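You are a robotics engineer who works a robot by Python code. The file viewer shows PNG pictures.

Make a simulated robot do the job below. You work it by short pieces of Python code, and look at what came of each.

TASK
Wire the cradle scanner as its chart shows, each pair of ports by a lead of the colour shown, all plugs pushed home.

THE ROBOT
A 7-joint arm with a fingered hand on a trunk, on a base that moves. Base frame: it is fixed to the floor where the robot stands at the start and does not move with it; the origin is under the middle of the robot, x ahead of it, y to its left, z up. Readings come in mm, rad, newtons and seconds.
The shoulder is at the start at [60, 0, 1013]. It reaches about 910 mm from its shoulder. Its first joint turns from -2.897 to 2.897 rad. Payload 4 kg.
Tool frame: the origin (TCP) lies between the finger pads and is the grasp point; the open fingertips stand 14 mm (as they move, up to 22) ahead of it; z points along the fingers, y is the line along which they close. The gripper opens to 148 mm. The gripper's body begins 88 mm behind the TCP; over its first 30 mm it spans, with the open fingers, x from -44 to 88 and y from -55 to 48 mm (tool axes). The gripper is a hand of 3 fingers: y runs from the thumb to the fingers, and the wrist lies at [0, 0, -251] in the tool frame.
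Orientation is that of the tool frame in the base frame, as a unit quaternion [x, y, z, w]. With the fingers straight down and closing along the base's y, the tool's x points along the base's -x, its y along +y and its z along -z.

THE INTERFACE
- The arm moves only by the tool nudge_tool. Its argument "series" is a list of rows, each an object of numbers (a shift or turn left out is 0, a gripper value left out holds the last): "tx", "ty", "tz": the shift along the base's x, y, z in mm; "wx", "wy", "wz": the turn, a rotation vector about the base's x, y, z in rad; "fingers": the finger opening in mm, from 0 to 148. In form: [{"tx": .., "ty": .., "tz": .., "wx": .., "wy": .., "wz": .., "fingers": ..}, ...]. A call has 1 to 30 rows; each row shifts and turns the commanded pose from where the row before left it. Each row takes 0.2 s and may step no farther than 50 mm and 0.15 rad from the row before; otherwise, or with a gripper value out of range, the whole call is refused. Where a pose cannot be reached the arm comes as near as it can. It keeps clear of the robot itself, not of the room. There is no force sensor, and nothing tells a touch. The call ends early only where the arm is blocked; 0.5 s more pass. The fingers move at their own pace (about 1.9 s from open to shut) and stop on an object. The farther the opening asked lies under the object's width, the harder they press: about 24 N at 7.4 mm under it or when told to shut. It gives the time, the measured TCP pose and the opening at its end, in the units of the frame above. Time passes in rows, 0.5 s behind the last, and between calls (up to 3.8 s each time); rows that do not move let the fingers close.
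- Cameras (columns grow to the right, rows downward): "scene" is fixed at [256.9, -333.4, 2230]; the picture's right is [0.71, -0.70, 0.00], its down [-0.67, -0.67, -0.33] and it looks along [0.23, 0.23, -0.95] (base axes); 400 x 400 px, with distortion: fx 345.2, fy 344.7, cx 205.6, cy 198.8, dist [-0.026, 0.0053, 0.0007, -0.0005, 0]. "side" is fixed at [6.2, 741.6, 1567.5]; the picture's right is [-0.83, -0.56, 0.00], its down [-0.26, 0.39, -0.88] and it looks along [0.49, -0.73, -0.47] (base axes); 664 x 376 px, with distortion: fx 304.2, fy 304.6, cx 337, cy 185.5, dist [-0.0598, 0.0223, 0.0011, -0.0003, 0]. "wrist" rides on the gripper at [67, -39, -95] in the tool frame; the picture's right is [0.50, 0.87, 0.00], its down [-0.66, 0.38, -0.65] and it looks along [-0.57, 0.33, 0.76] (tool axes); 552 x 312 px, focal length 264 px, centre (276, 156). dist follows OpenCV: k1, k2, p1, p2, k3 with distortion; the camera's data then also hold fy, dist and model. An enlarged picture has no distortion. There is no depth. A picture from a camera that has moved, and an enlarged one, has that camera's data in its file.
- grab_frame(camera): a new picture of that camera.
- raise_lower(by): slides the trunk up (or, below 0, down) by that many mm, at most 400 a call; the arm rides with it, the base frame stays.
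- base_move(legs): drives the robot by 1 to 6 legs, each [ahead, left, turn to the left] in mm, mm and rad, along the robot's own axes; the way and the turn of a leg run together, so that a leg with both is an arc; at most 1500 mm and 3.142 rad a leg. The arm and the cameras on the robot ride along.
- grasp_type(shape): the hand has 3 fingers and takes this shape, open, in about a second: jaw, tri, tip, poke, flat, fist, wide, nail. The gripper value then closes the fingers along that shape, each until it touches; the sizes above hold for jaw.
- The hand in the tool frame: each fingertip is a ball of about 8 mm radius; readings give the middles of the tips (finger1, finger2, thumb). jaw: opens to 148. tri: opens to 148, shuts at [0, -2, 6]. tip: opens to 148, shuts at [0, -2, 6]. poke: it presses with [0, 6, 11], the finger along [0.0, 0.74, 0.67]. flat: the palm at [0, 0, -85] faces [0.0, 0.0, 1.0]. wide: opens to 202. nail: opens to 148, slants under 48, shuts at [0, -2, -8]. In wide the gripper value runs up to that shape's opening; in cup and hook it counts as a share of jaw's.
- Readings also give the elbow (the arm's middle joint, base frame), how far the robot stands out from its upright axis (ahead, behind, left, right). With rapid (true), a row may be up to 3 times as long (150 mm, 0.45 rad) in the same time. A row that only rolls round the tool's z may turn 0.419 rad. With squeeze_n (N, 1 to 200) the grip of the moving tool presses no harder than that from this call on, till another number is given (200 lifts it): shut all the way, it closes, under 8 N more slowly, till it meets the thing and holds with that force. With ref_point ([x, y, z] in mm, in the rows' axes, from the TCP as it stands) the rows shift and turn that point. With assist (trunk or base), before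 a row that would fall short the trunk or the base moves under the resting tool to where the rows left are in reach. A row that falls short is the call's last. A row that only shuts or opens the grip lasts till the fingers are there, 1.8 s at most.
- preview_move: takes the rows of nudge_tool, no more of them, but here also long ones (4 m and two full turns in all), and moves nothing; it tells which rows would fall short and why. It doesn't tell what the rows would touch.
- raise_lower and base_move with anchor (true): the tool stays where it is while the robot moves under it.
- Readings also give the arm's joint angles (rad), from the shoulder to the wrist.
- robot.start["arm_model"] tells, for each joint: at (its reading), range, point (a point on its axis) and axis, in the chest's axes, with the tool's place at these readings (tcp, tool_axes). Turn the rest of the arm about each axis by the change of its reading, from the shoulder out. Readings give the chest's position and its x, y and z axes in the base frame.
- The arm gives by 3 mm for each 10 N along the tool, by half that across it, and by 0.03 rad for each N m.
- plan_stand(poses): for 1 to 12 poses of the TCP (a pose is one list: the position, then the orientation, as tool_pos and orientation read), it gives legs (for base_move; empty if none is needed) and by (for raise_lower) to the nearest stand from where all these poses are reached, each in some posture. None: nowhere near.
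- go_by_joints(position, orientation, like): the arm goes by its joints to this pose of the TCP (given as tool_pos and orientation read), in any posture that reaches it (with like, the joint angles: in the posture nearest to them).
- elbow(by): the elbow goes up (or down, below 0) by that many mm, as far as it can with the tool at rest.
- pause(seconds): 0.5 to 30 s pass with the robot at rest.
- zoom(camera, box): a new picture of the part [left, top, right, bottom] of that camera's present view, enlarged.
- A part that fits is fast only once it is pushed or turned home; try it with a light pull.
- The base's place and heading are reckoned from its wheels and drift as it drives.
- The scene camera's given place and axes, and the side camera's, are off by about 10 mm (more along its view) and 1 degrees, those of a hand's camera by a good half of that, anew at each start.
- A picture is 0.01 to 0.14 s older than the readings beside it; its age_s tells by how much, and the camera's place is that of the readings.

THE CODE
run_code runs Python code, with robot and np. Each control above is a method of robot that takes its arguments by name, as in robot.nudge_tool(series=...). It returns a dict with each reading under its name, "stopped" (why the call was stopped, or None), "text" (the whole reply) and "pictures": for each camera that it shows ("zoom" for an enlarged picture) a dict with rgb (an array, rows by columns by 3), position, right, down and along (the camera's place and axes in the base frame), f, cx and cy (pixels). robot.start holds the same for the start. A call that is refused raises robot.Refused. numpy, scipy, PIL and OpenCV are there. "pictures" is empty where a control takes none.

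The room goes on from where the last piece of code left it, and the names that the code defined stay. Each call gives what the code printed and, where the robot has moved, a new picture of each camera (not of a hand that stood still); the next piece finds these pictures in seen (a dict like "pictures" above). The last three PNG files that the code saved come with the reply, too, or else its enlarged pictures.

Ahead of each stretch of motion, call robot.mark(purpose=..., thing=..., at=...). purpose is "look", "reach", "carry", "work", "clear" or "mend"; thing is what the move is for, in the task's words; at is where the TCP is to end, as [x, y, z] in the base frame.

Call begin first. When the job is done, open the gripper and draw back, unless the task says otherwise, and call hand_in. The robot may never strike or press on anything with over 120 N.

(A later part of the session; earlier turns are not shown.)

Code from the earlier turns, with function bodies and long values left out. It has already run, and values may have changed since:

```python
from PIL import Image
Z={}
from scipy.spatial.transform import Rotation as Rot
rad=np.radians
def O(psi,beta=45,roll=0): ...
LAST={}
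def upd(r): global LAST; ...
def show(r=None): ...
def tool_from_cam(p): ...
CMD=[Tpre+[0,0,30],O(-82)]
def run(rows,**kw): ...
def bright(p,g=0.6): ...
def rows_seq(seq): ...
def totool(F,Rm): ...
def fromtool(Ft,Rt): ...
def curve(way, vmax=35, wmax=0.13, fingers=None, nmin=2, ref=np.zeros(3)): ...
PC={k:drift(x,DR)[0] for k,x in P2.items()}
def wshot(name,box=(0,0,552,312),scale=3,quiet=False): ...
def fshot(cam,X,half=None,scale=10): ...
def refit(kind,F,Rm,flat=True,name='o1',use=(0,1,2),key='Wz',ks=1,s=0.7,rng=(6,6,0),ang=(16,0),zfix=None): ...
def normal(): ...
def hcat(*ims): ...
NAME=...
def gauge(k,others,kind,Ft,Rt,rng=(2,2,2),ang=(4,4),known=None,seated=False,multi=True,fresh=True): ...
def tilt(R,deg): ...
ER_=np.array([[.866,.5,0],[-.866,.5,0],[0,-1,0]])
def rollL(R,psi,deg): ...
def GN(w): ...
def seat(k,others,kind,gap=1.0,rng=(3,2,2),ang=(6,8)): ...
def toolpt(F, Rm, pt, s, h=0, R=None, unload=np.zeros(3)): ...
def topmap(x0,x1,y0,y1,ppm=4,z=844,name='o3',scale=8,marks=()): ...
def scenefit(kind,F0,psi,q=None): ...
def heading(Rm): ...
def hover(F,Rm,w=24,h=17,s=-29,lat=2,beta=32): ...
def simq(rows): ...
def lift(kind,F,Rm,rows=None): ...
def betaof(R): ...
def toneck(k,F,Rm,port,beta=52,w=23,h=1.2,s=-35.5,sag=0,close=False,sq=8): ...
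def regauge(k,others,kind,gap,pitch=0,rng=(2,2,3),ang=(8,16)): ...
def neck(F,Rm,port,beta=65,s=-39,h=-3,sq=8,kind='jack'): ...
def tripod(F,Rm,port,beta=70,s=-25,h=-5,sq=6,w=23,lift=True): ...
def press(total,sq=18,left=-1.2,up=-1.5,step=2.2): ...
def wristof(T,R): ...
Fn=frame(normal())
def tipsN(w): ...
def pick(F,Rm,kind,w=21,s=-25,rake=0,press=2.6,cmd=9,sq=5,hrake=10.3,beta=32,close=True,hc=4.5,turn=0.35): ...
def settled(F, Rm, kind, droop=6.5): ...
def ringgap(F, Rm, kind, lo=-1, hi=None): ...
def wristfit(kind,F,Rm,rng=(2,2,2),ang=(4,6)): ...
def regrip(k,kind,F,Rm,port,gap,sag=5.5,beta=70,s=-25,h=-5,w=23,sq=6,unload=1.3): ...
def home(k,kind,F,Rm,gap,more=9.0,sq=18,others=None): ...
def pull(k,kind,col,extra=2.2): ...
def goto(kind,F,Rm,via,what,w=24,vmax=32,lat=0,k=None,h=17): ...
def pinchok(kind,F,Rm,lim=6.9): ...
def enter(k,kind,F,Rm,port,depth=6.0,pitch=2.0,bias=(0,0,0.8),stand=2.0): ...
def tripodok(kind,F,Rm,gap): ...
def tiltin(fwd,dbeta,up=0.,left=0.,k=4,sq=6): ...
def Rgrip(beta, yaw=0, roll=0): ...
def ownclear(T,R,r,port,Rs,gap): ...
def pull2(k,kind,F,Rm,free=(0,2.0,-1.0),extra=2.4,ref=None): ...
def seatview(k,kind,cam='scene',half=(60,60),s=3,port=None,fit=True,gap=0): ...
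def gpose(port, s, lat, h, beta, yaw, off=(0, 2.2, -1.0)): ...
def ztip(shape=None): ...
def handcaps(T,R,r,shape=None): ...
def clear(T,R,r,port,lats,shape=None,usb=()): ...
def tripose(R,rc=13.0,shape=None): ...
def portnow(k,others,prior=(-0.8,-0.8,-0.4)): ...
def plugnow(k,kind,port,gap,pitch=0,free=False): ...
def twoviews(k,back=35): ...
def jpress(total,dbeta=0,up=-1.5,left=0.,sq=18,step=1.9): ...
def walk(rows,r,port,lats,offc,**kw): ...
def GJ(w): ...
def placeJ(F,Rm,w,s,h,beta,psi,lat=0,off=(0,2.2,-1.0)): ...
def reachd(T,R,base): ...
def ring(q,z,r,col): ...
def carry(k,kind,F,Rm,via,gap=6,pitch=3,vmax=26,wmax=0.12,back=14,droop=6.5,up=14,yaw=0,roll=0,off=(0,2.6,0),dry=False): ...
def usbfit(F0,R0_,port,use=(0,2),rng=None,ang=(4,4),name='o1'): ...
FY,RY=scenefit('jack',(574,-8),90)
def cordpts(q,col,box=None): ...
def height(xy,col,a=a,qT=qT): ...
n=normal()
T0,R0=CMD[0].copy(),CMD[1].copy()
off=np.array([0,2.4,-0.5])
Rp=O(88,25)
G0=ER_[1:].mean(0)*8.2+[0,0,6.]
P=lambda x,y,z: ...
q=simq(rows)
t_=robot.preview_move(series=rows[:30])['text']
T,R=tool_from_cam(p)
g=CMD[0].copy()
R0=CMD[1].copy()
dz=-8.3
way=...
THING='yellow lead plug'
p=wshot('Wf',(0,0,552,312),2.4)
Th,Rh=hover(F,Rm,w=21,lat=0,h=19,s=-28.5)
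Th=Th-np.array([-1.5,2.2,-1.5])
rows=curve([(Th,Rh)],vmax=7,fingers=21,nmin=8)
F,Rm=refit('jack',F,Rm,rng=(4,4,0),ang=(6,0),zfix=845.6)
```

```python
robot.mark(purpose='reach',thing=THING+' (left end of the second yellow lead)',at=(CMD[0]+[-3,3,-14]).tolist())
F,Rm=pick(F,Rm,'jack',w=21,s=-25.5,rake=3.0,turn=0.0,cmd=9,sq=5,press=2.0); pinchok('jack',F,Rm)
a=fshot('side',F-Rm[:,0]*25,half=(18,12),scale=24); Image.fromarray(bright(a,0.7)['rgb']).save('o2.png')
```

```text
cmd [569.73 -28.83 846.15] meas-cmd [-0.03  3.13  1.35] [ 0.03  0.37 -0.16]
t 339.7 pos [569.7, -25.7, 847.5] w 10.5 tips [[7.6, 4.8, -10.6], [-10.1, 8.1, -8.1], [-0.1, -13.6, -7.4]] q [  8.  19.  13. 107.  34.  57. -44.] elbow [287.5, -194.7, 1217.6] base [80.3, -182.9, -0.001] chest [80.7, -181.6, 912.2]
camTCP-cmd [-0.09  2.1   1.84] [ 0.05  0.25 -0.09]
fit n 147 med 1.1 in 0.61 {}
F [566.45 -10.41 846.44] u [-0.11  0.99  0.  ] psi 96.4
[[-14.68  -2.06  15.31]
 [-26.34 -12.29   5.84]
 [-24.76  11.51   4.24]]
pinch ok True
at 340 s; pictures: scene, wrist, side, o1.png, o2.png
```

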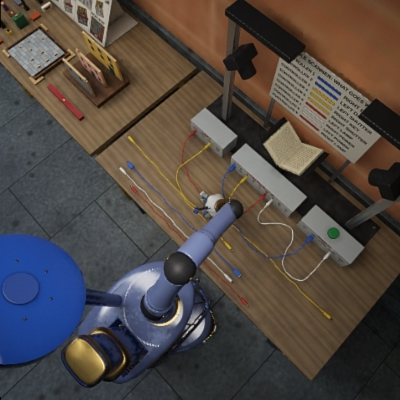

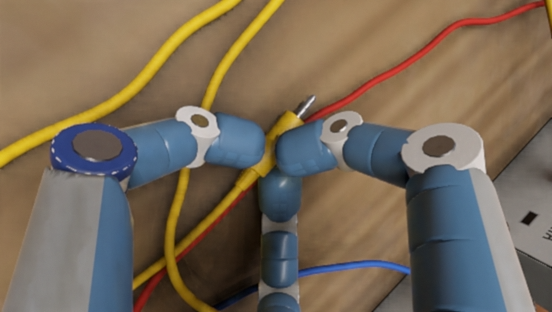

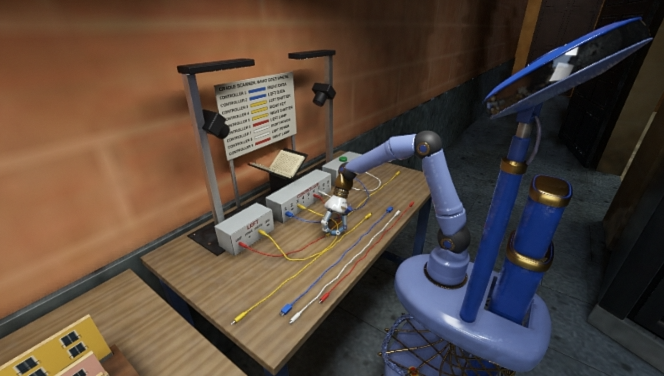

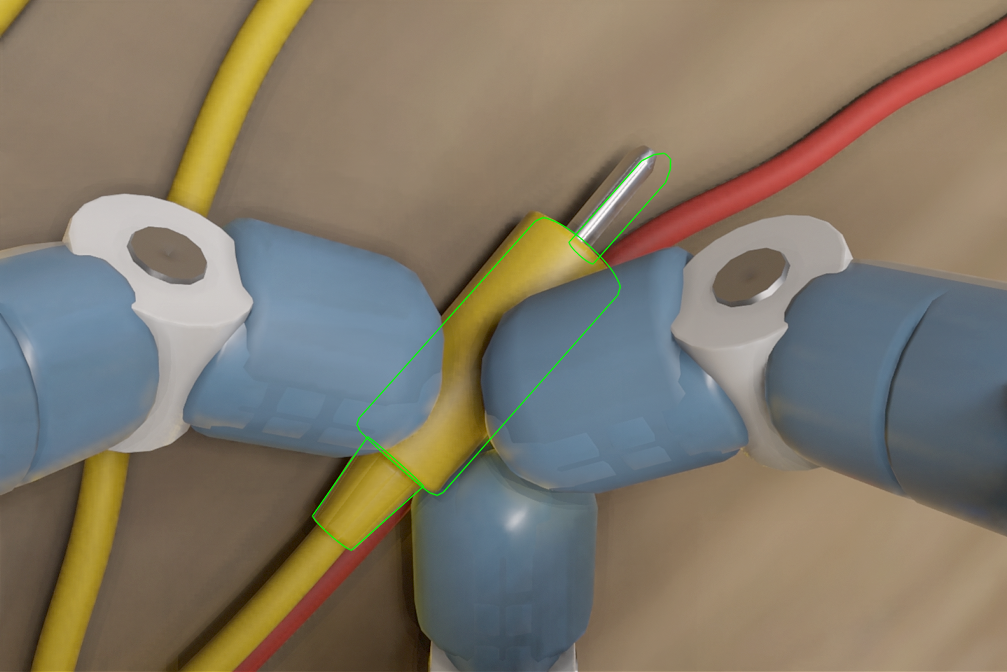

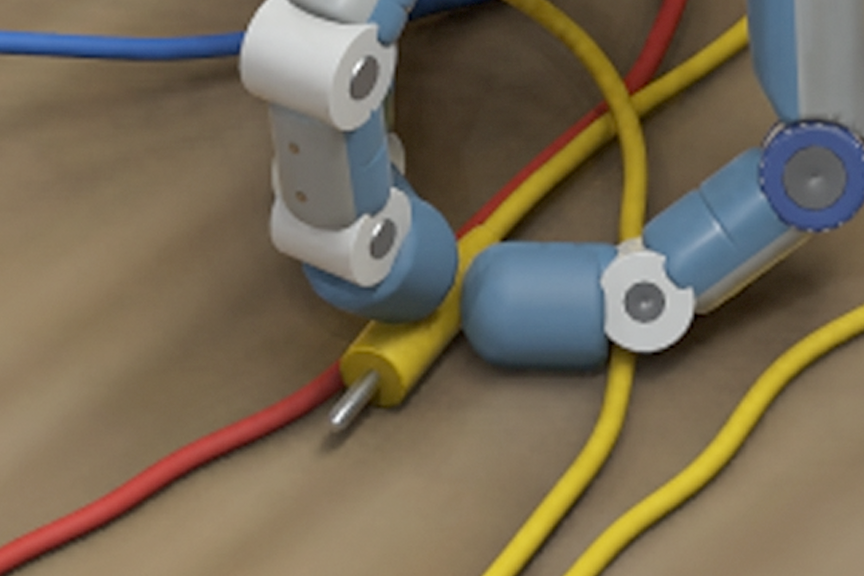

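```python
robot.mark(purpose='carry',thing=THING+' to '+NAME['C5'],at=(PC['C5']+[-28,0,6]).tolist())
F,Rm=lift('jack',F,Rm,rows=[dict(tz=3.),dict(tz=7.,ty=2.),dict(tz=8.,ty=4.)])
a=fshot('side',F-Rm[:,0]*25,half=(24,15),scale=20); Image.fromarray(bright(a,0.7)['rgb']).save('o2.png')
```

```text
cmd [569.73 -22.83 864.15] meas-cmd [-0.93  3.33 -0.85] [0.23 0.19 0.05]
t 340.8 pos [568.8, -19.5, 863.3] w 10.5 tips [[7.6, 4.8, -10.6], [-10.1, 8.1, -8.1], [-0.1, -13.6, -7.4]] q [  7.  18.  13. 106.  34.  58. -42.] elbow [280.6, -192.7, 1220.5] base [80.3, -182.9, -0.001] chest [81.0, -181.4, 912.1]
camTCP-cmd [-0.49  4.07 -1.25] [ 0.17  0.19 -0.05]
fit n 148 med 0.49 in 0.87 {}
F [565.46  -2.44 859.82] u [-0.13  0.99 -0.05] psi 97.3
[[-15.58  -2.37  16.13]
 [-26.92 -12.44   6.1 ]
 [-24.89  11.33   4.57]]
in hand [ 0.05  0.58 -1.56] [ 0.91 -2.81]
at 341 s; pictures: scene, wrist, side, o1.png, o2.png
```

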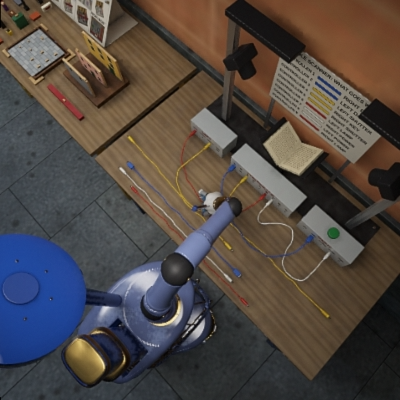

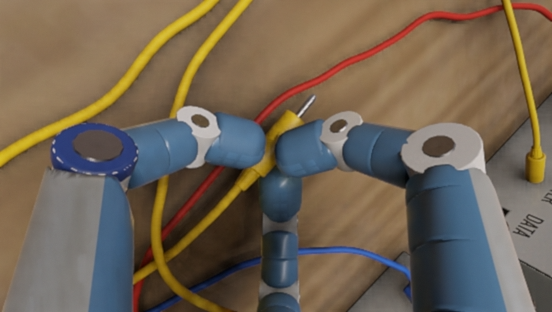

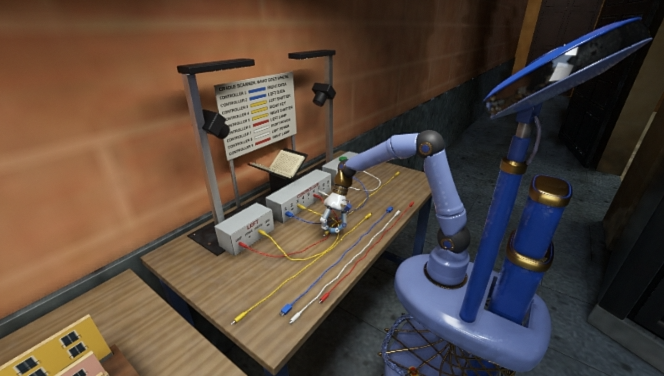

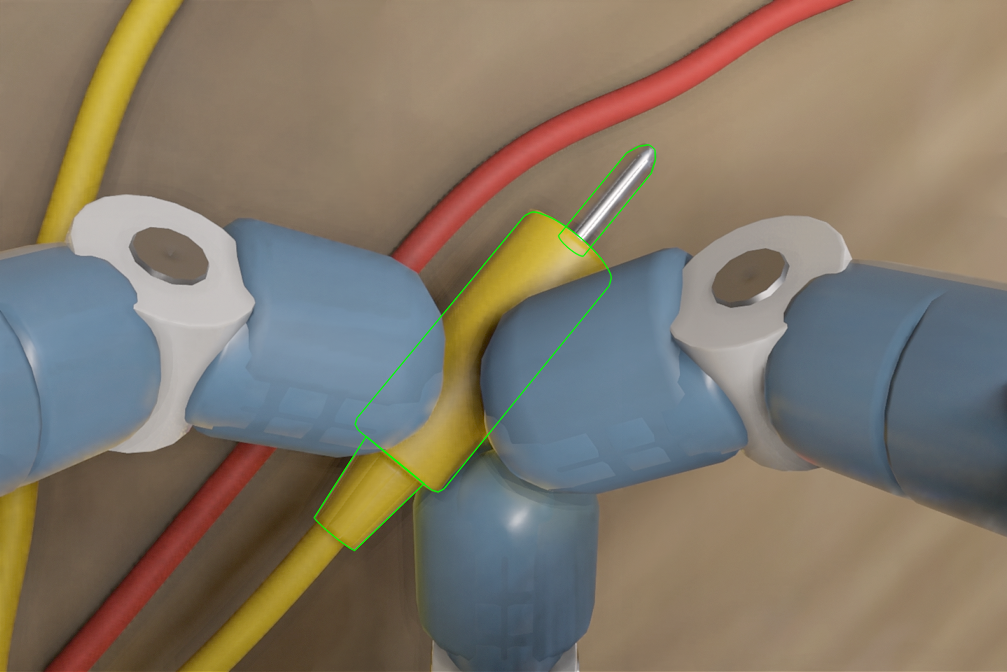

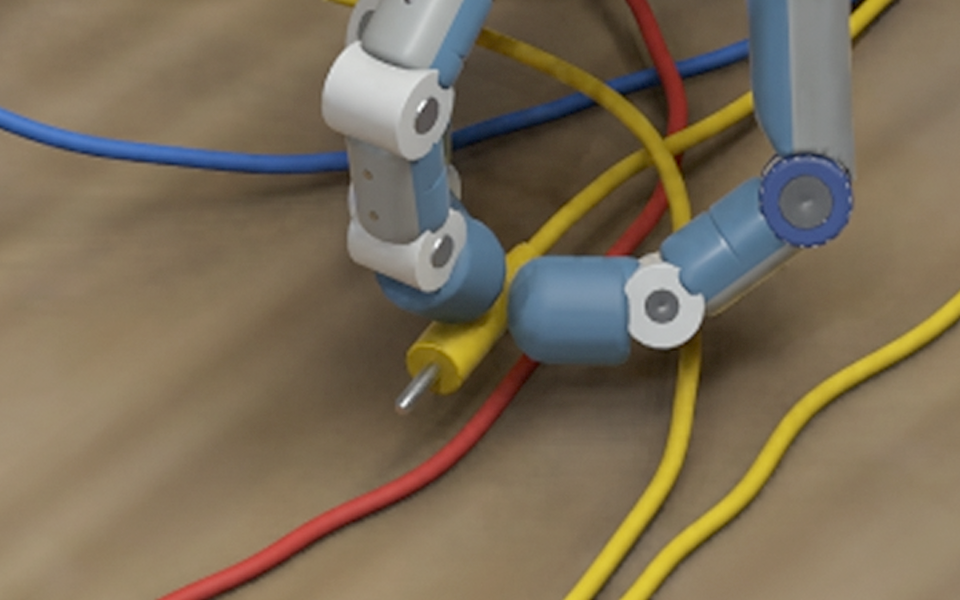

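```python
via=[((598,16,890),O(64,33)),((675,-12,904),O(28,34)),((726,-68,906),rollL(O(2,36),0,8)),((735,-106,899),rollL(O(-6,38),0,15))]
rows=carry('C4','jack',F,Rm,via,gap=5,pitch=4,droop=1.5,up=8,roll=-17,back=12,dry=True); print(simq(rows)[::3].round(0))
walk(rows[-9:],14.2,PC['C4'],[36,108,-72],np.sum([[r.get('tx',0),r.get('ty',0),r.get('tz',0)] for r in rows[:-9]],0)*0) if False else None
T_,R_=CMD[0].copy(),CMD[1].copy()
for i,w in enumerate(rows):
    T_=T_+[w.get('tx',0),w.get('ty',0),w.get('tz',0)]; R_=Rot.from_rotvec([w.get('wx',0),w.get('wy',0),w.get('wz',0)]).as_matrix()@R_
    if i>len(rows)-10: print(clear(T_+[0,2.6,0],R_,14.2,PC['C4']+[-1.5,-0.7,0],[36,108,-72]))
print('in 6',clear(T_+[0,2.6,0]+normal()*11,R_,14.2,PC['C4']+[-1.5,-0.7,0],[36,108,-72]),clear(T_+[0,2.6,0]+normal()*11,R_,18.5,PC['C4']+[-1.5,-0.7,0],[36,108,-72]))
```

```text
19 rows; beta 36.1 q [[-5.0, 9.0, 7.0, 110.0, 24.0, 32.0, 18.0], [-8.0, 18.0, -4.0, 107.0, 21.0, 15.0, 62.0]] max step 11.4
[[  7.  18.  13. 105.  33.  59. -42.]
 [  5.  12.  12. 109.  36.  53. -30.]
 [  1.   9.  10. 111.  35.  41. -10.]
 [ -5.   9.   7. 110.  24.  32.  18.]
 [-12.  11.   0. 107.  13.  27.  46.]
 [-14.  13.  -6. 106.  11.  24.  64.]
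 [ -8.  18.  -4. 107.  21.  15.  62.]]
{36: (75.8, 34.0), 108: (72.5, 41.5), -72: (99.0, 93.7), 'table': 61.1, 'panel': 87.9}
{36: (67.3, 30.8), 108: (65.8, 39.5), -72: (99.0, 88.9), 'table': 60.7, 'panel': 75.8}
{36: (57.0, 27.0), 108: (62.3, 39.3), -72: (99.0, 81.9), 'table': 59.7, 'panel': 63.1}
{36: (46.8, 23.6), 108: (63.6, 39.9), -72: (97.8, 73.6), 'table': 58.4, 'panel': 51.4}
{36: (38.5, 22.8), 108: (62.8, 43.4), -72: (88.3, 64.9), 'table': 57.1, 'panel': 42.0}
{36: (35.4, 24.0), 108: (66.8, 52.8), -72: (74.2, 52.3), 'table': 54.0, 'panel': 35.9}
{36: (32.7, 21.4), 108: (75.5, 67.0), -72: (57.0, 33.8), 'table': 46.0, 'panel': 30.8}
{36: (17.5, 4.7), 108: (69.9, 57.6), -72: (45.8, 15.3), 'table': 24.9, 'panel': 21.4}
{36: (7.5, 1.3), 108: (63.5, 55.3), -72: (38.7, 13.1), 'table': 22.8, 'panel': 9.3}
in 6 {36: (0.8, 0.3), 108: (58.5, 54.5), -72: (32.9, 12.4), 'table': 22.8, 'panel': -1.7} {36: (-0.7, -1.0), 108: (57.1, 52.8), -72: (32.1, 10.9), 'table': 20.5, 'panel': -4.9}
at 341 s; pictures: scene, wrist, side
```

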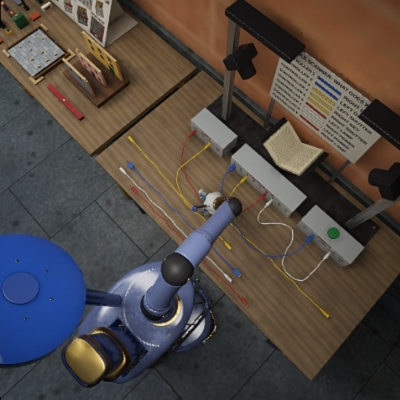

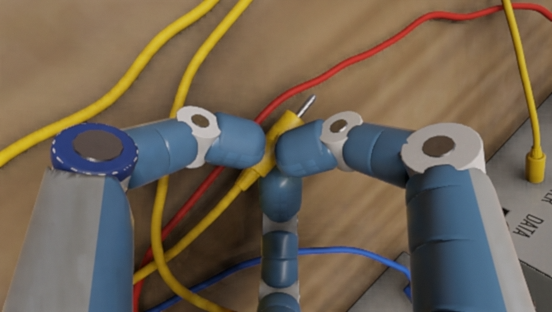

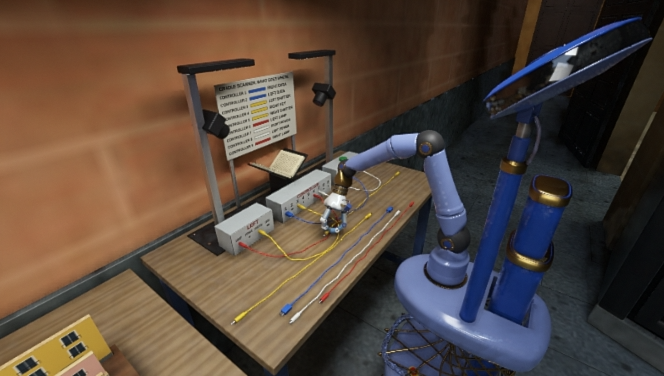

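```python
via=[((598,16,890),O(64,33)),((678,-12,904),O(28,34)),((732,-68,905),rollL(O(2,36),0,9)),((740,-106,897),rollL(O(-6,38),0,17))]
Ft,Rt=carry('C4','jack',F,Rm,via,gap=5,pitch=3,droop=1.5,up=8,roll=-20,back=10)
F,Rm,port,e=gauge('C4',['C5','C2'],'jack',Ft,Rt,rng=(3,3,3),ang=(10,10))
topmap(480,790,-300,120,2.2)
```

```text
18 rows; beta 34.1 q [[-7.0, 10.0, 6.0, 109.0, 21.0, 31.0, 24.0], [-4.0, 18.0, -1.0, 106.0, 28.0, 17.0, 56.0]] max step 11.4
cmd [ 726.51 -115.16  880.55] meas-cmd [ 0.49  3.86 -2.45] [ 0.07 -0.29  0.05]
t 344.9 pos [727.0, -111.3, 878.1] w 9.0 tips [[8.6, 5.5, -8.8], [-10.1, 8.1, -8.1], [-0.1, -13.6, -7.4]] q [ -5.  18.  -1. 106.  28.  17.  56.] elbow [279.9, -173.4, 1220.9] base [80.3, -182.9, -0.001] chest [80.8, -181.4, 912.2]
camTCP-cmd [-0.12  3.06 -1.46] [ 0.07 -0.13  0.04]
   C4 q 1.0 grow 0.03 on z [-2.15 -0.43  0.  ] 
   C5 q 0.0 grow 0.0 on z [3.1  0.47 0.  ] DROP
fit n 150 med 0.5 in 0.85 {}
wrist TIP (in,left,up) [-4.4   2.03  0.27] yaw,pitch [1.18 6.18] roll 18.0
fit n 216 med 0.5 in 0.9 {}
three TIP (in,left,up) [-4.44  2.09  0.52] yaw,pitch [1.26 6.53] roll 17.9
shift [-1.8  -0.64 -0.7 ] in tool [12.89  1.4  12.09] [0.8  0.23 0.55]
[[-13.9   -8.19  14.53]
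 [-27.96 -13.75   3.19]
 [-24.6    9.13   9.23]]
at 345 s; pictures: scene, wrist, side, o2.png, o1.png, o3.png
```

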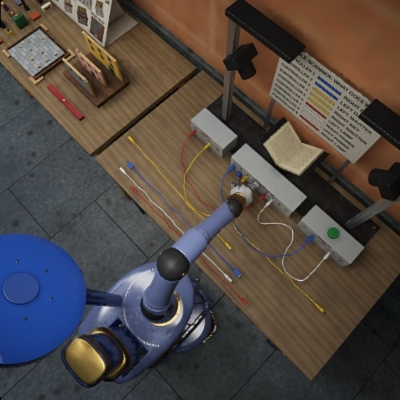

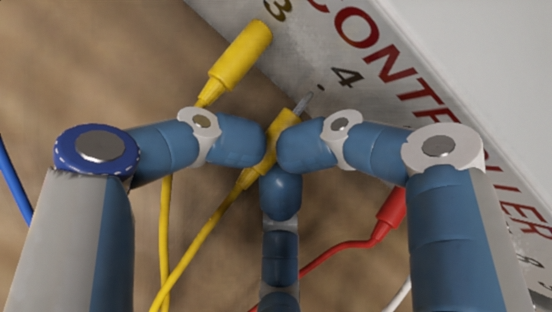

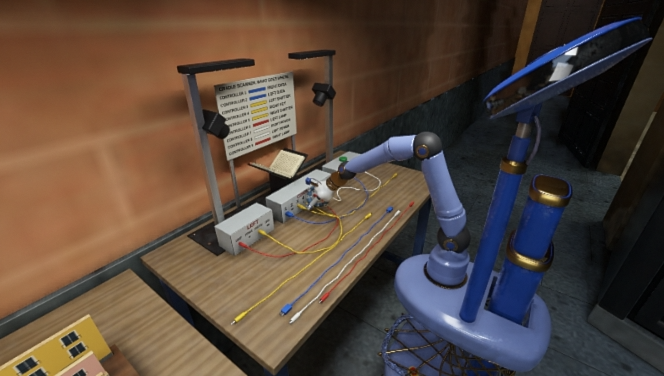

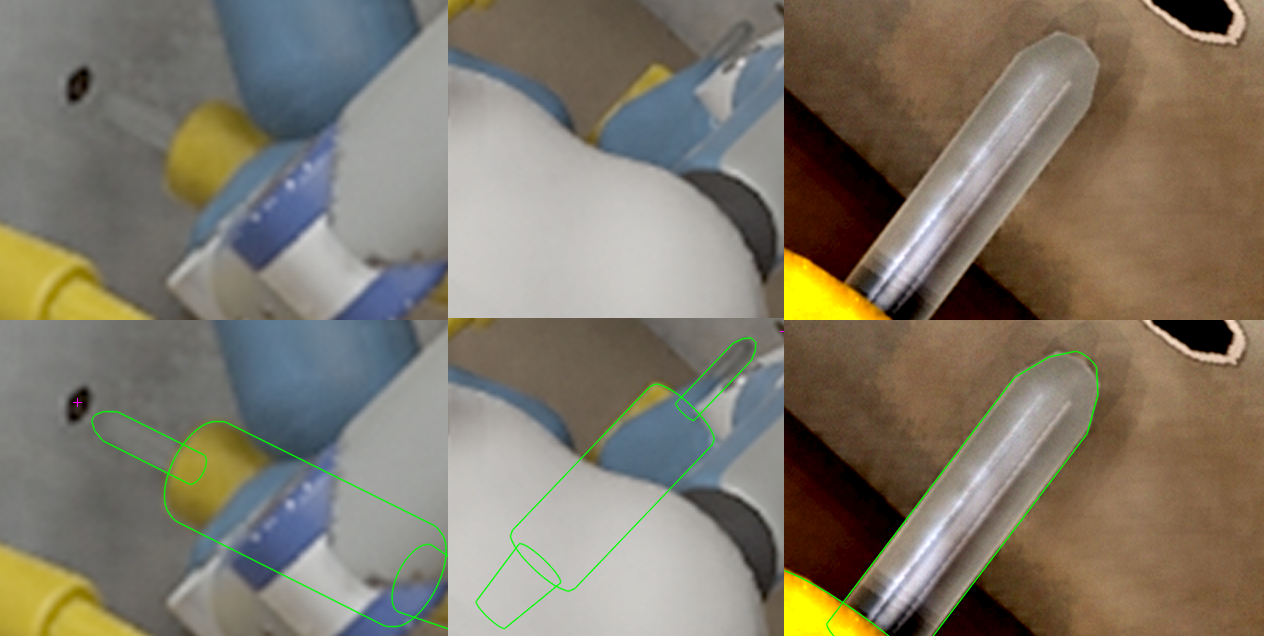

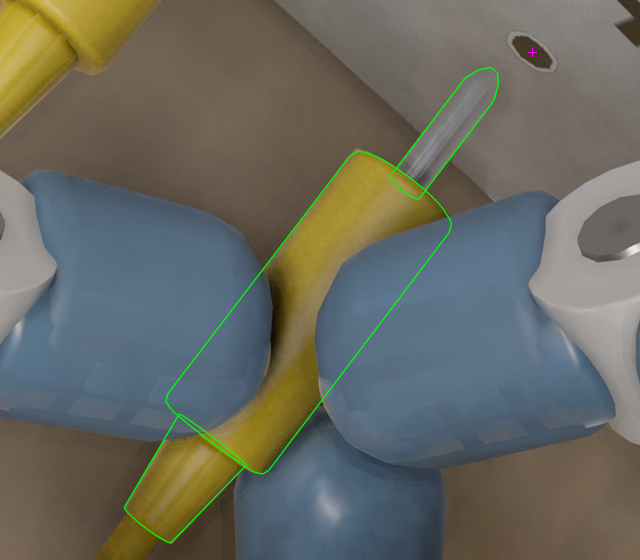

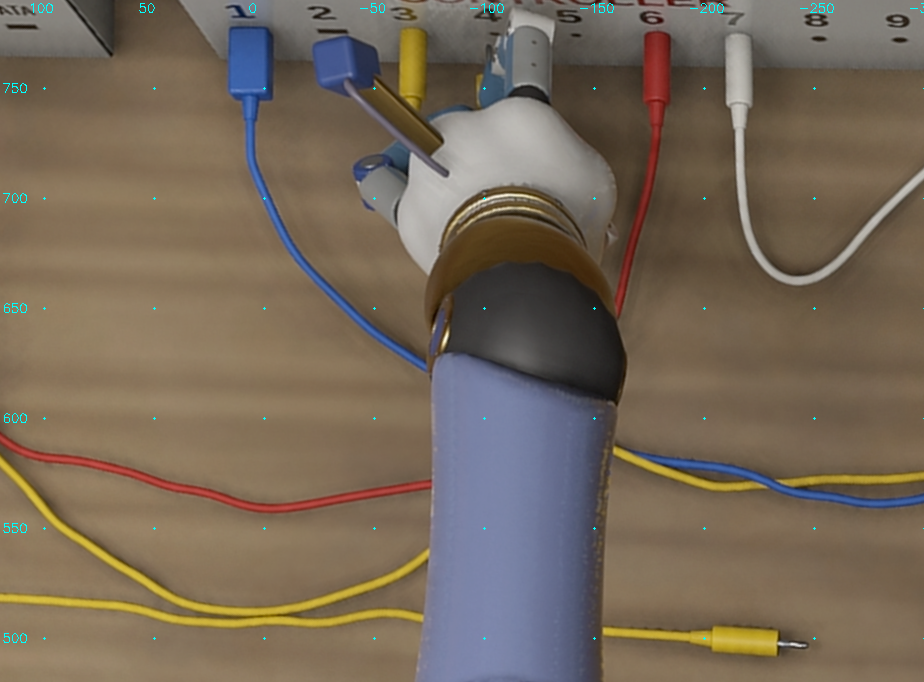

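```python
F,Rm,port,gap=enter('C4','jack',F,Rm,port,depth=6.5,pitch=5,bias=(0,0,0))
```

```text
cmd [ 737.35 -116.73  880.87] meas-cmd [ 0.65  2.33 -0.27] [-0.11 -0.18 -0.09]
t 346.6 pos [738.0, -114.4, 880.6] w 9.8 tips [[8.6, 5.7, -10.5], [-10.1, 8.1, -8.1], [-0.1, -13.6, -7.4]] q [ -8.  20.  -5. 103.  25.  20.  61.] elbow [290.1, -163.1, 1216.9] base [80.2, -182.9, -0.001] chest [80.8, -181.4, 912.2]
camTCP-cmd [ 0.67  3.11 -0.42] [-0.15 -0.12 -0.1 ]
fit n 104 med 0.46 in 0.88 {}
rim: score 0.57 gap 9.4 offset 0.2 0.4
yaw,pitch [0.65 7.1 ]
[[-12.73  -8.86  15.47]
 [-26.43 -13.8    3.26]
 [-22.54   9.05   9.1 ]]
at 347 s; pictures: scene, wrist, side, o1.png, o2.png
```

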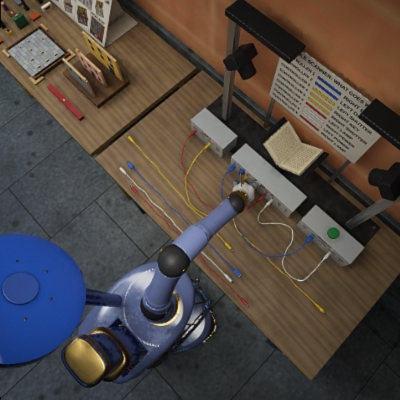

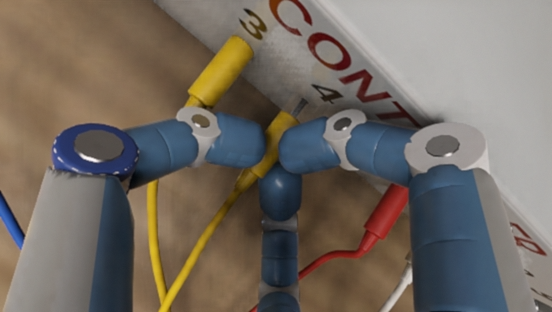

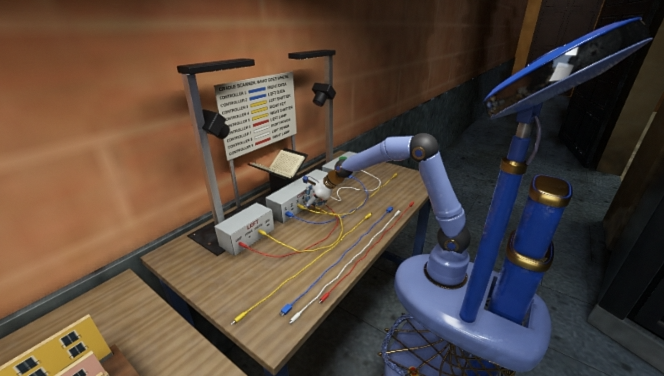

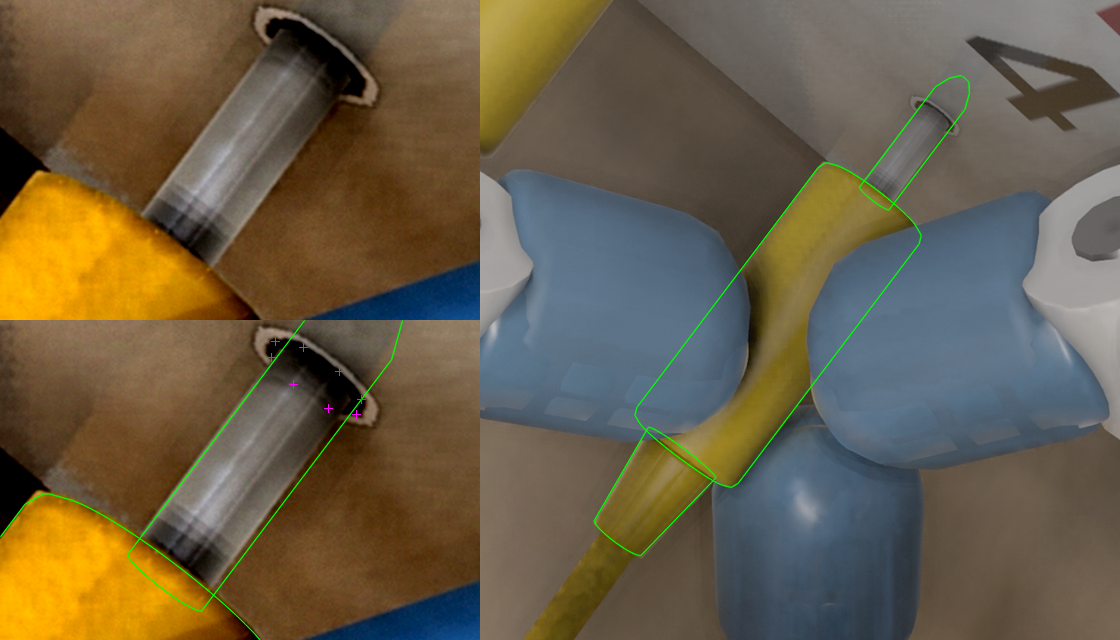

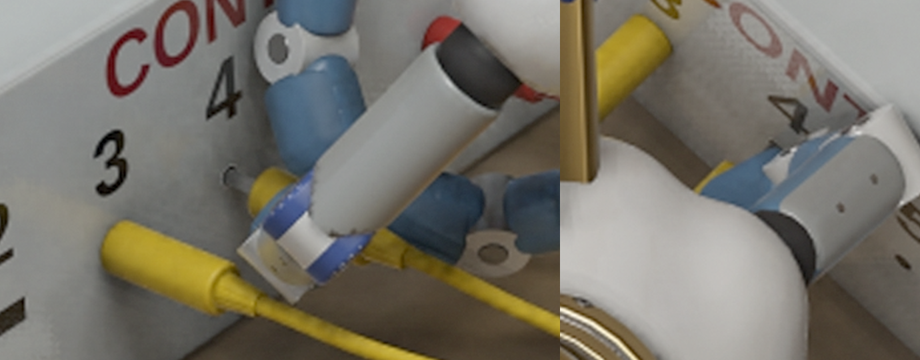

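```python
def ease(fwd,dbeta,up=0.,left=0.,k=3,sq=10):
    # push on in the pinch, tilting the hand back about the line between the two pinching tips
    tp=np.array(LAST['fingertips']); G=tp[1:].mean(0)-np.cross(ER_[2]-ER_[1],[0,0,1.])*0; ax=CMD[1]@(ER_[2]-ER_[1])/np.sqrt(3); upv=np.cross(normal(),ax)
    G=G-CMD[1].T@upv*4.5; P0=CMD[0]+CMD[1]@G; R0=CMD[1].copy(); seq=[]
    for i in range(1,k+1):
        f=i/k; g=min(1,f*1.5); R_=Rot.from_rotvec(-ax*rad(dbeta*f)).as_matrix()@R0; seq.append((P0+Fn@np.array([fwd*f,left*g,up*g])-R_@G,R_,None))
    run(rows_seq(seq),squeeze_n=sq); show()
Ft,Rt=totool(F,Rm); ease(3.2,5,up=2.8,left=0.3)
wshot('Wz',(160,60,400,220),6); F,Rm,port,gap=wristfit('jack',fromtool(Ft,Rt)[0]+[-0.5,0,-3],Fn@Rot.from_euler('y',-2,degrees=True).as_matrix(),rng=(3,2,3),ang=(4,6)); twoviews('C4')
```

```text
cmd [ 740.35 -116.72  884.44] meas-cmd [-0.15  2.82 -1.24] [ 0.05 -0.38 -0.25]
t 347.7 pos [740.2, -113.9, 883.2] w 9.8 tips [[8.6, 5.7, -10.5], [-10.1, 8.1, -8.1], [-0.1, -13.6, -7.4]] q [ -9.  19.  -4. 106.  26.  12.  61.] elbow [284.7, -162.0, 1219.0] base [80.3, -182.9, -0.001] chest [80.8, -181.5, 912.2]
camTCP-cmd [-1.56  3.03 -1.67] [ 0.19 -0.16 -0.25]
fit n 104 med 0.41 in 0.89 {}
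rim: score 0.54 gap 8.6 offset 0.2 0.4
yaw,pitch [0.04 2.51]
[[-12.31  -8.62  17.18]
 [-23.97 -13.45   2.97]
 [-20.58   9.4    9.13]]
at 348 s; pictures: scene, wrist, side, o1.png, o2.png
```

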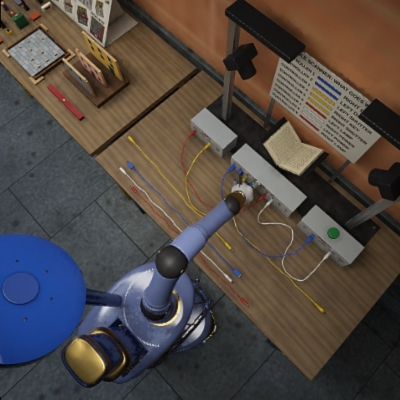

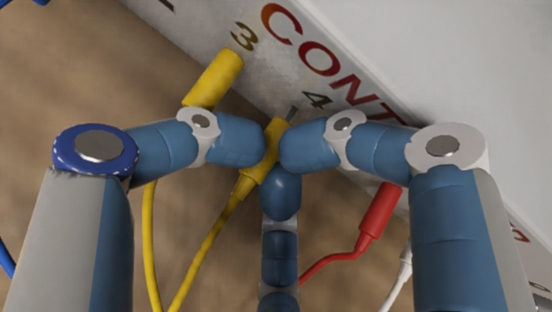

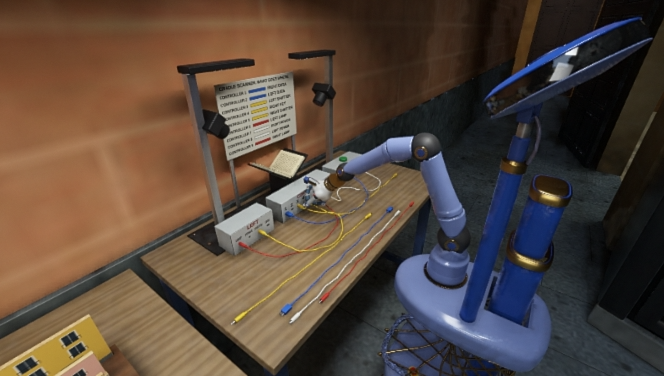

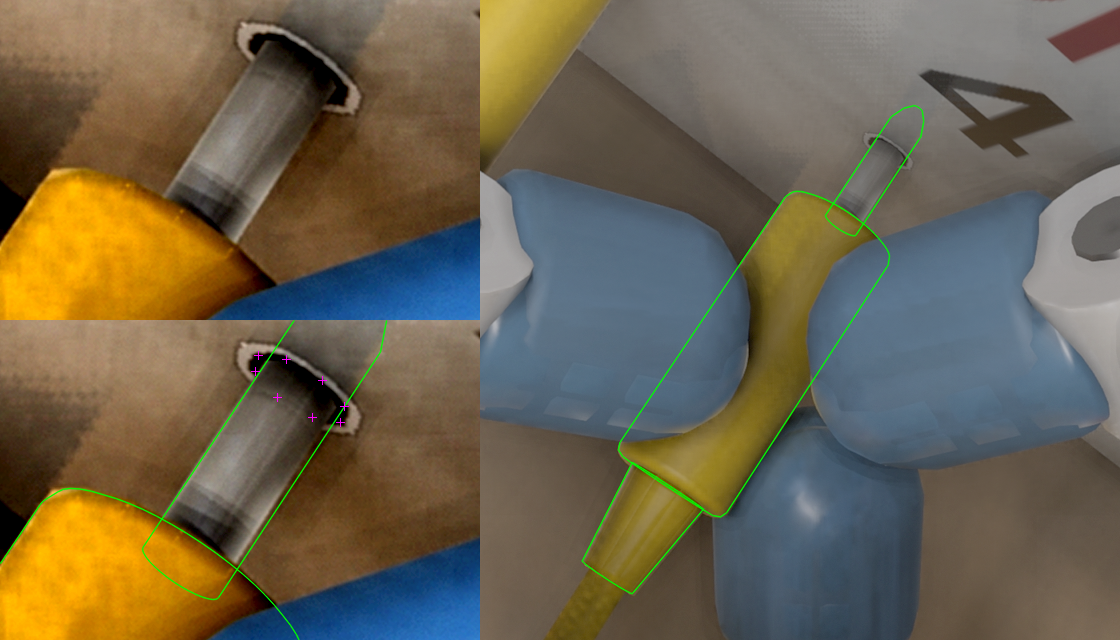

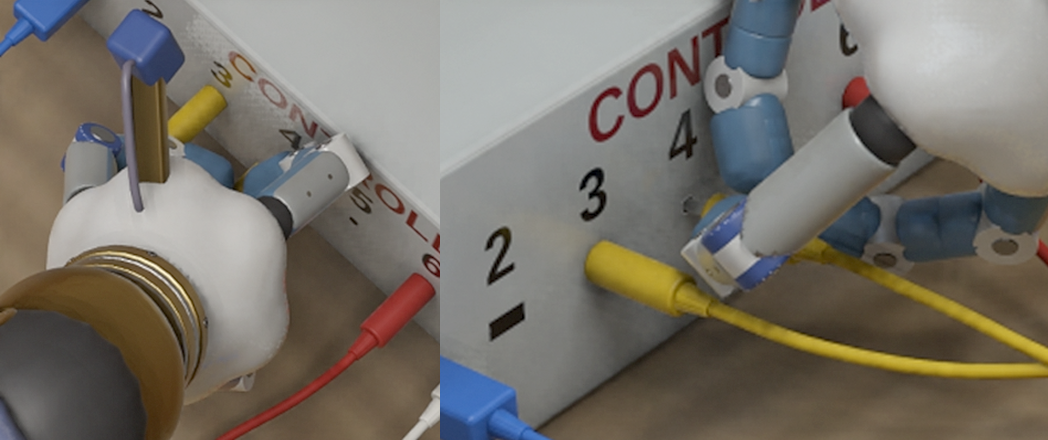

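```python
def gpose(port,s,lat,h,beta,yaw,off=(0,2.6,-0.8),roll=0,shape=None):
    Rg=Rgrip(beta,yaw,roll); c,r_,t=tripose(Rg,shape=shape); return port+Fn@np.array([s,lat,h],float)-Rg@c-np.array(off),Rg
def jaws0(beta,yaw,roll,rear=-26.0): return rear-tripose(Rgrip(beta,yaw,roll),shape='jaw')[2][:,0].min()
for b,y,ro in((52,0,-12),(52,0,-18),(55,0,-18),(55,0,-24),(52,-5,-12)):
    s0=jaws0(b,y,ro); print(b,y,ro,round(s0,1),'open',clear(*gpose(port,s0-8.6,0,-2.5,b,y,(0,0,0),ro,'jaw'),18.5,port,[36,-72],'jaw'),'home',clear(*gpose(port,s0,0,0,b,y,(0,0,0),ro,'jaw'),14.2,port,[36,-72],'jaw'))
def swap(k,port,gap,beta=52,yaw=0,roll=0,w=21,dry=False,others=None,kind='jack'):
    T0,R0=CMD[0].copy(),CMD[1].copy(); s0=jaws0(beta,yaw,roll)
    T2,R2=gpose(port,-74,0,50,beta-4,yaw,roll=roll*0.6,shape='jaw'); zt=R0[:,2]
    rows1=curve([(T0-zt*15-normal()*2,R0),(T2,R2)],vmax=19,wmax=0.1,fingers=22)
    Ta,Ra=gpose(port,s0-gap-15,0,17,beta,yaw,roll=roll,shape='jaw')
    keep=CMD[0],CMD[1]; CMD[0],CMD[1]=T2,R2; rows2=curve([(Ta,Ra)],vmax=6,fingers=w,nmin=9); CMD[0],CMD[1]=keep
    q=simq(rows1+rows2); print(len(rows1),len(rows2),q[[len(rows1)-1,-1]].round(0).tolist(),'max step',np.abs(np.diff(q,axis=0)).max().round(1))
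    t=robot.preview_move(series=rows1+rows2)['text']
    if 'every row' not in t: print(t); raise RuntimeError('reach')
    if dry: return rows1,rows2
    robot.mark(purpose='clear',thing=THING+': change to the pressing grip',at=T2.tolist()); run([dict(fingers=22)]+rows1)
    robot.mark(purpose='reach',thing=THING+' in '+NAME[k],at=gpose(port,s0-gap,0,-2,beta,yaw,roll=roll,shape='jaw')[0].tolist())
    upd(robot.grasp_type(shape='jaw')); run(rows2); show(); wshot('Wz',(160,60,400,220),6)
    pt=portnow(k,others,prior=(-1.8,-0.7,-0.3)); F,Rm=plugnow(k,kind,pt,gap,pitch=5); twoviews(k); return F,Rm,pt
rows1,rows2=swap('C4',port,gap,53,0,-18,dry=True)
walk(rows1[:3],18.9,port,[36,-72],np.array([0,2.8,-1.2]))
```

```text
52 0 -12 -22.9 open {36: (2.2, -3.2), -72: (34.0, 13.7), 'table': 20.3, 'panel': 10.5} home {36: (1.9, 1.5), -72: (30.7, 15.9), 'table': 25.2, 'panel': 4.6}
52 0 -18 -22.9 open {36: (2.7, -0.9), -72: (35.1, 13.3), 'table': 18.4, 'panel': 10.5} home {36: (3.7, 3.6), -72: (30.5, 15.1), 'table': 23.7, 'panel': 4.6}
55 0 -18 -22.9 open {36: (2.3, -2.2), -72: (36.2, 14.3), 'table': 17.5, 'panel': 11.6} home {36: (2.8, 2.4), -72: (31.9, 15.9), 'table': 22.9, 'panel': 5.5}
55 0 -24 -22.9 open {36: (3.0, 0.4), -72: (38.0, 15.8), 'table': 14.8, 'panel': 11.6} home {36: (4.3, 4.6), -72: (32.9, 16.9), 'table': 20.0, 'panel': 5.5}
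52 -5 -12 -21.8 open {36: (3.6, -1.7), -72: (29.7, 9.6), 'table': 20.1, 'panel': 9.5} home {36: (3.5, 2.8), -72: (24.4, 11.8), 'table': 25.1, 'panel': 3.5}
6 9 [[-13.0, 5.0, -7.0, 118.0, 16.0, 7.0, 57.0], [40.0, 17.0, 50.0, 120.0, 35.0, -8.0, 35.0]] max step 11.1
{36: (7.5, 7.8), -72: (31.3, 12.0), 'table': 26.1, 'panel': -2.1}
{36: (19.9, 17.9), -72: (36.1, 17.6), 'table': 36.4, 'panel': 10.2}
{36: (32.8, 27.5), -72: (44.1, 26.4), 'table': 47.1, 'panel': 25.8}
at 348 s; pictures: scene, wrist, side
```

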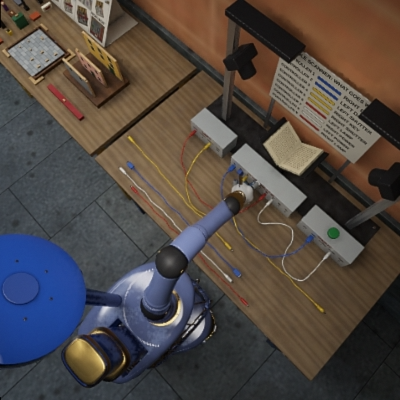

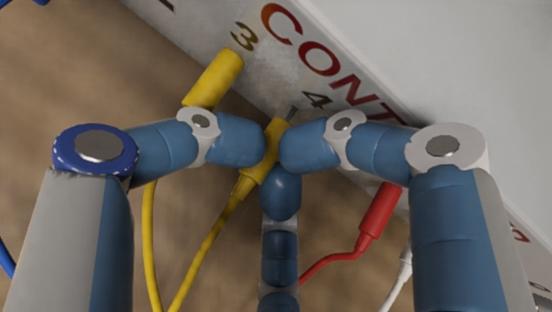

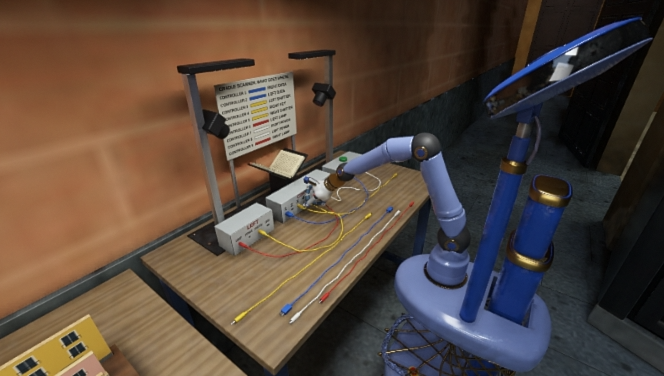

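```python
F,Rm,port=swap('C4',port,gap,52,0,-22,others=['C5','C2','C8'])
```

```text
6 9 [[-4.0, 5.0, 2.0, 118.0, 26.0, 9.0, 48.0], [55.0, 25.0, 68.0, 120.0, 58.0, -11.0, 8.0]] max step 14.7
cmd [ 684.02 -113.72  937.32] meas-cmd [ 0.18  1.92 -1.22] [-0.07 -0.35 -0.1 ]
cmd [ 710.57 -114.76  903.3 ] meas-cmd [ 0.43  2.36 -1.  ] [ 0.1  -0.2  -0.02]
t 353.7 pos [711.0, -112.4, 902.3] w 28.5 tips [[16.3, 9.5, 5.2], [-17.4, 8.7, 5.2], [0.3, -23.6, 6.5]] q [ 55.  26.  69. 120.  59. -12.   7.] elbow [258.5, -294.0, 1208.4] base [80.2, -182.9, -0.001] chest [81.5, -181.8, 911.0]
camTCP-cmd [0.56 3.89 0.24] [ 0.08 -0.21 -0.06]
   C5 q 0.25 grow 0.42 on z [ 5.94 -1.9   0.  ] DROP
   C8 q 0.0 grow 0.0 on z [-5.01  2.04  0.  ] DROP
shift [-1.8 -0.7 -0.3]
fit n 120 med 0.11 in 0.98 {}
face [-8.58  1.78 -1.39] yaw,pitch [-1.34  6.17]
[[-22.63  -7.26  38.51]
 [-43.48 -13.87  12.87]
 [-42.44  20.8   25.33]]
at 354 s; pictures: scene, wrist, side, o1.png, o2.png
```

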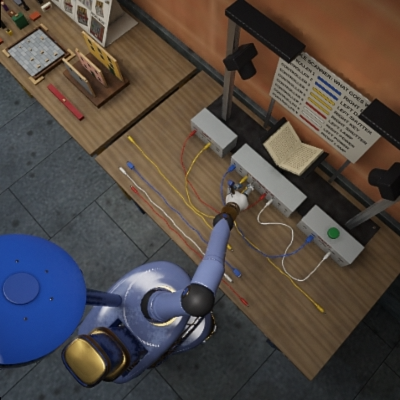

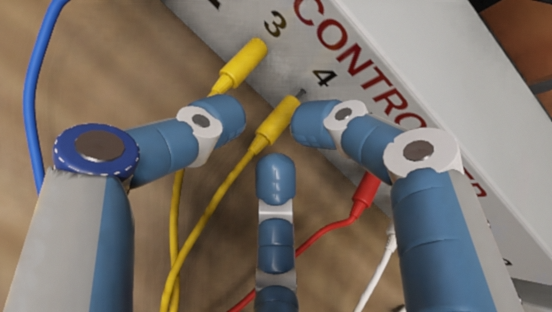

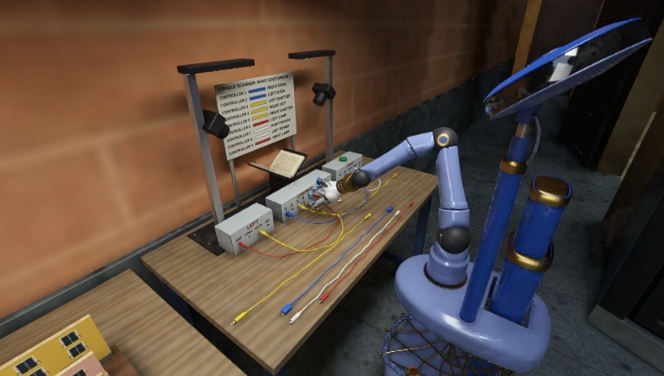

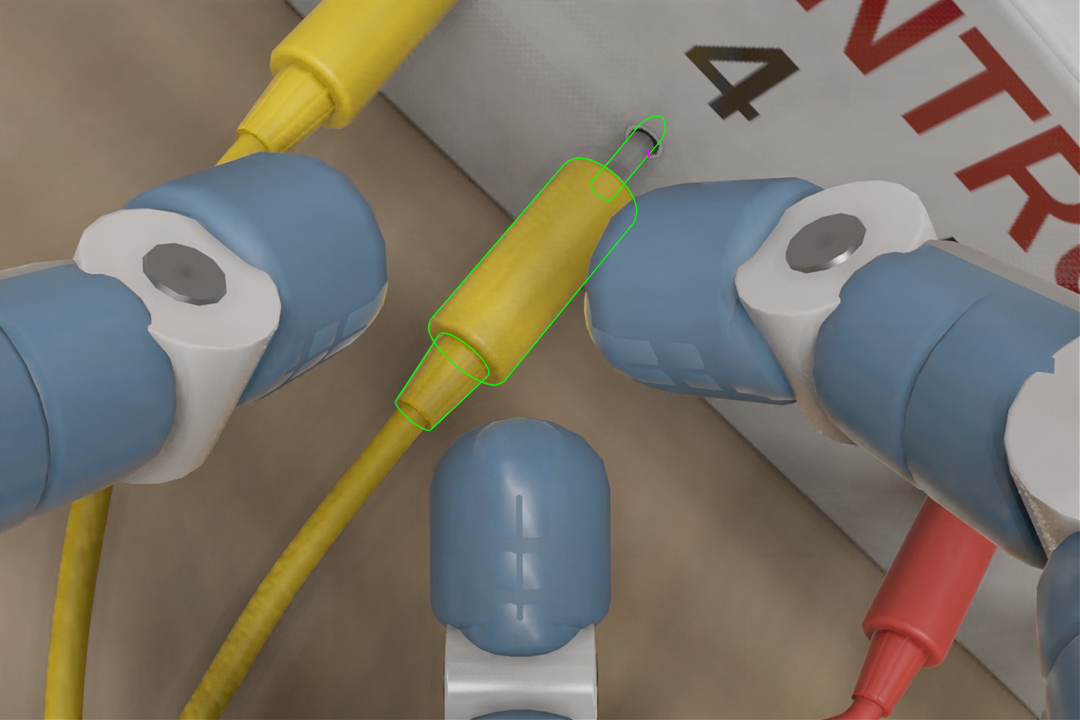

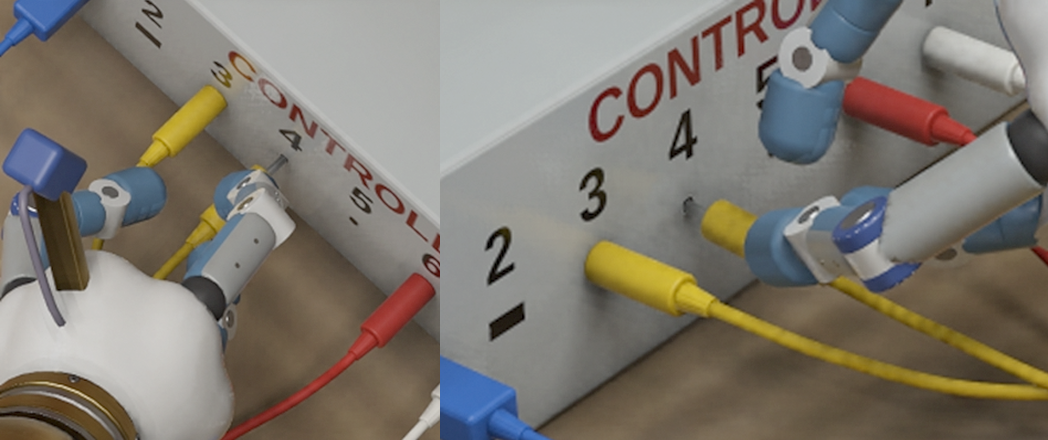

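```python
def jgrip(k,kind,F,Rm,gap,beta,yaw,roll,others,sq=6,rear=-26.0):
    T,R=tool_from_cam(Z['Wz']); off=T-CMD[0]; s0=jaws0(beta,yaw,roll,rear); pt=F+Rm[:,0]*gap
    x=(F+Rm[:,0]*s0-pt)@Fn; upv=np.array([0,np.sin(rad(roll)),np.cos(rad(roll))]); a=x+np.array([-5,0,0])+upv*7; b=x-upv*0.6
    way=[gpose(pt,*a,beta,yaw,off,roll),gpose(pt,*b,beta,yaw,off,roll)]
    d=Fn@np.array([0.3,-x[1],-x[2]+0.3])
    rows=curve(way,vmax=9,wmax=0.1)+[dict(fingers=0)]+[dict(zip(('tx','ty','tz'),map(float,d*f))) for f in(0.5,0.5)]
    robot.mark(purpose='work',thing=THING+': press it home in '+NAME[k],at=(way[-1][0]+d+normal()*(gap+3)).tolist())
    t=robot.preview_move(series=rows)['text']
    if 'every row' not in t: print(t); raise RuntimeError('reach')
    run(rows,squeeze_n=sq); show(); p=wshot('Wz',(160,60,400,220),6); T,R=tool_from_cam(p); c=tripose(Rgrip(beta,yaw,roll))[0]
    out=wristfit(kind,T+R@c-normal()*s0,Fn.copy(),rng=(3,2,2),ang=(5,6)); twoviews(k); return out
F,Rm,port,gap=jgrip('C4','jack',F,Rm,8.6,52,0,-22,['C5'])
```

```text
cmd [ 727.16 -114.87  883.98] meas-cmd [-1.76  3.47 -1.48] [ 0.09 -0.41 -0.19]
t 356.9 pos [725.4, -111.4, 882.5] w 12.6 tips [[14.0, 7.8, 4.7], [-10.4, 8.0, 4.4], [0.1, -12.9, 6.5]] q [ 51.  32.  67. 118.  55. -17.   7.] elbow [285.6, -311.8, 1190.4] base [80.3, -182.9, -0.001] chest [81.4, -181.8, 911.0]
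camTCP-cmd [-1.31  3.53 -0.75] [ 0.13 -0.22 -0.25]
fit n 102 med 0.43 in 0.95 {}
rim: score 0.56 gap 10.1 offset 0.0 0.0
yaw,pitch [-0.49  0.47]
[[-12.6   -4.58  13.21]
 [-25.84  -9.92  -6.58]
 [-25.1   12.6    0.03]]
at 357 s; pictures: scene, wrist, side, o1.png, o2.png
```

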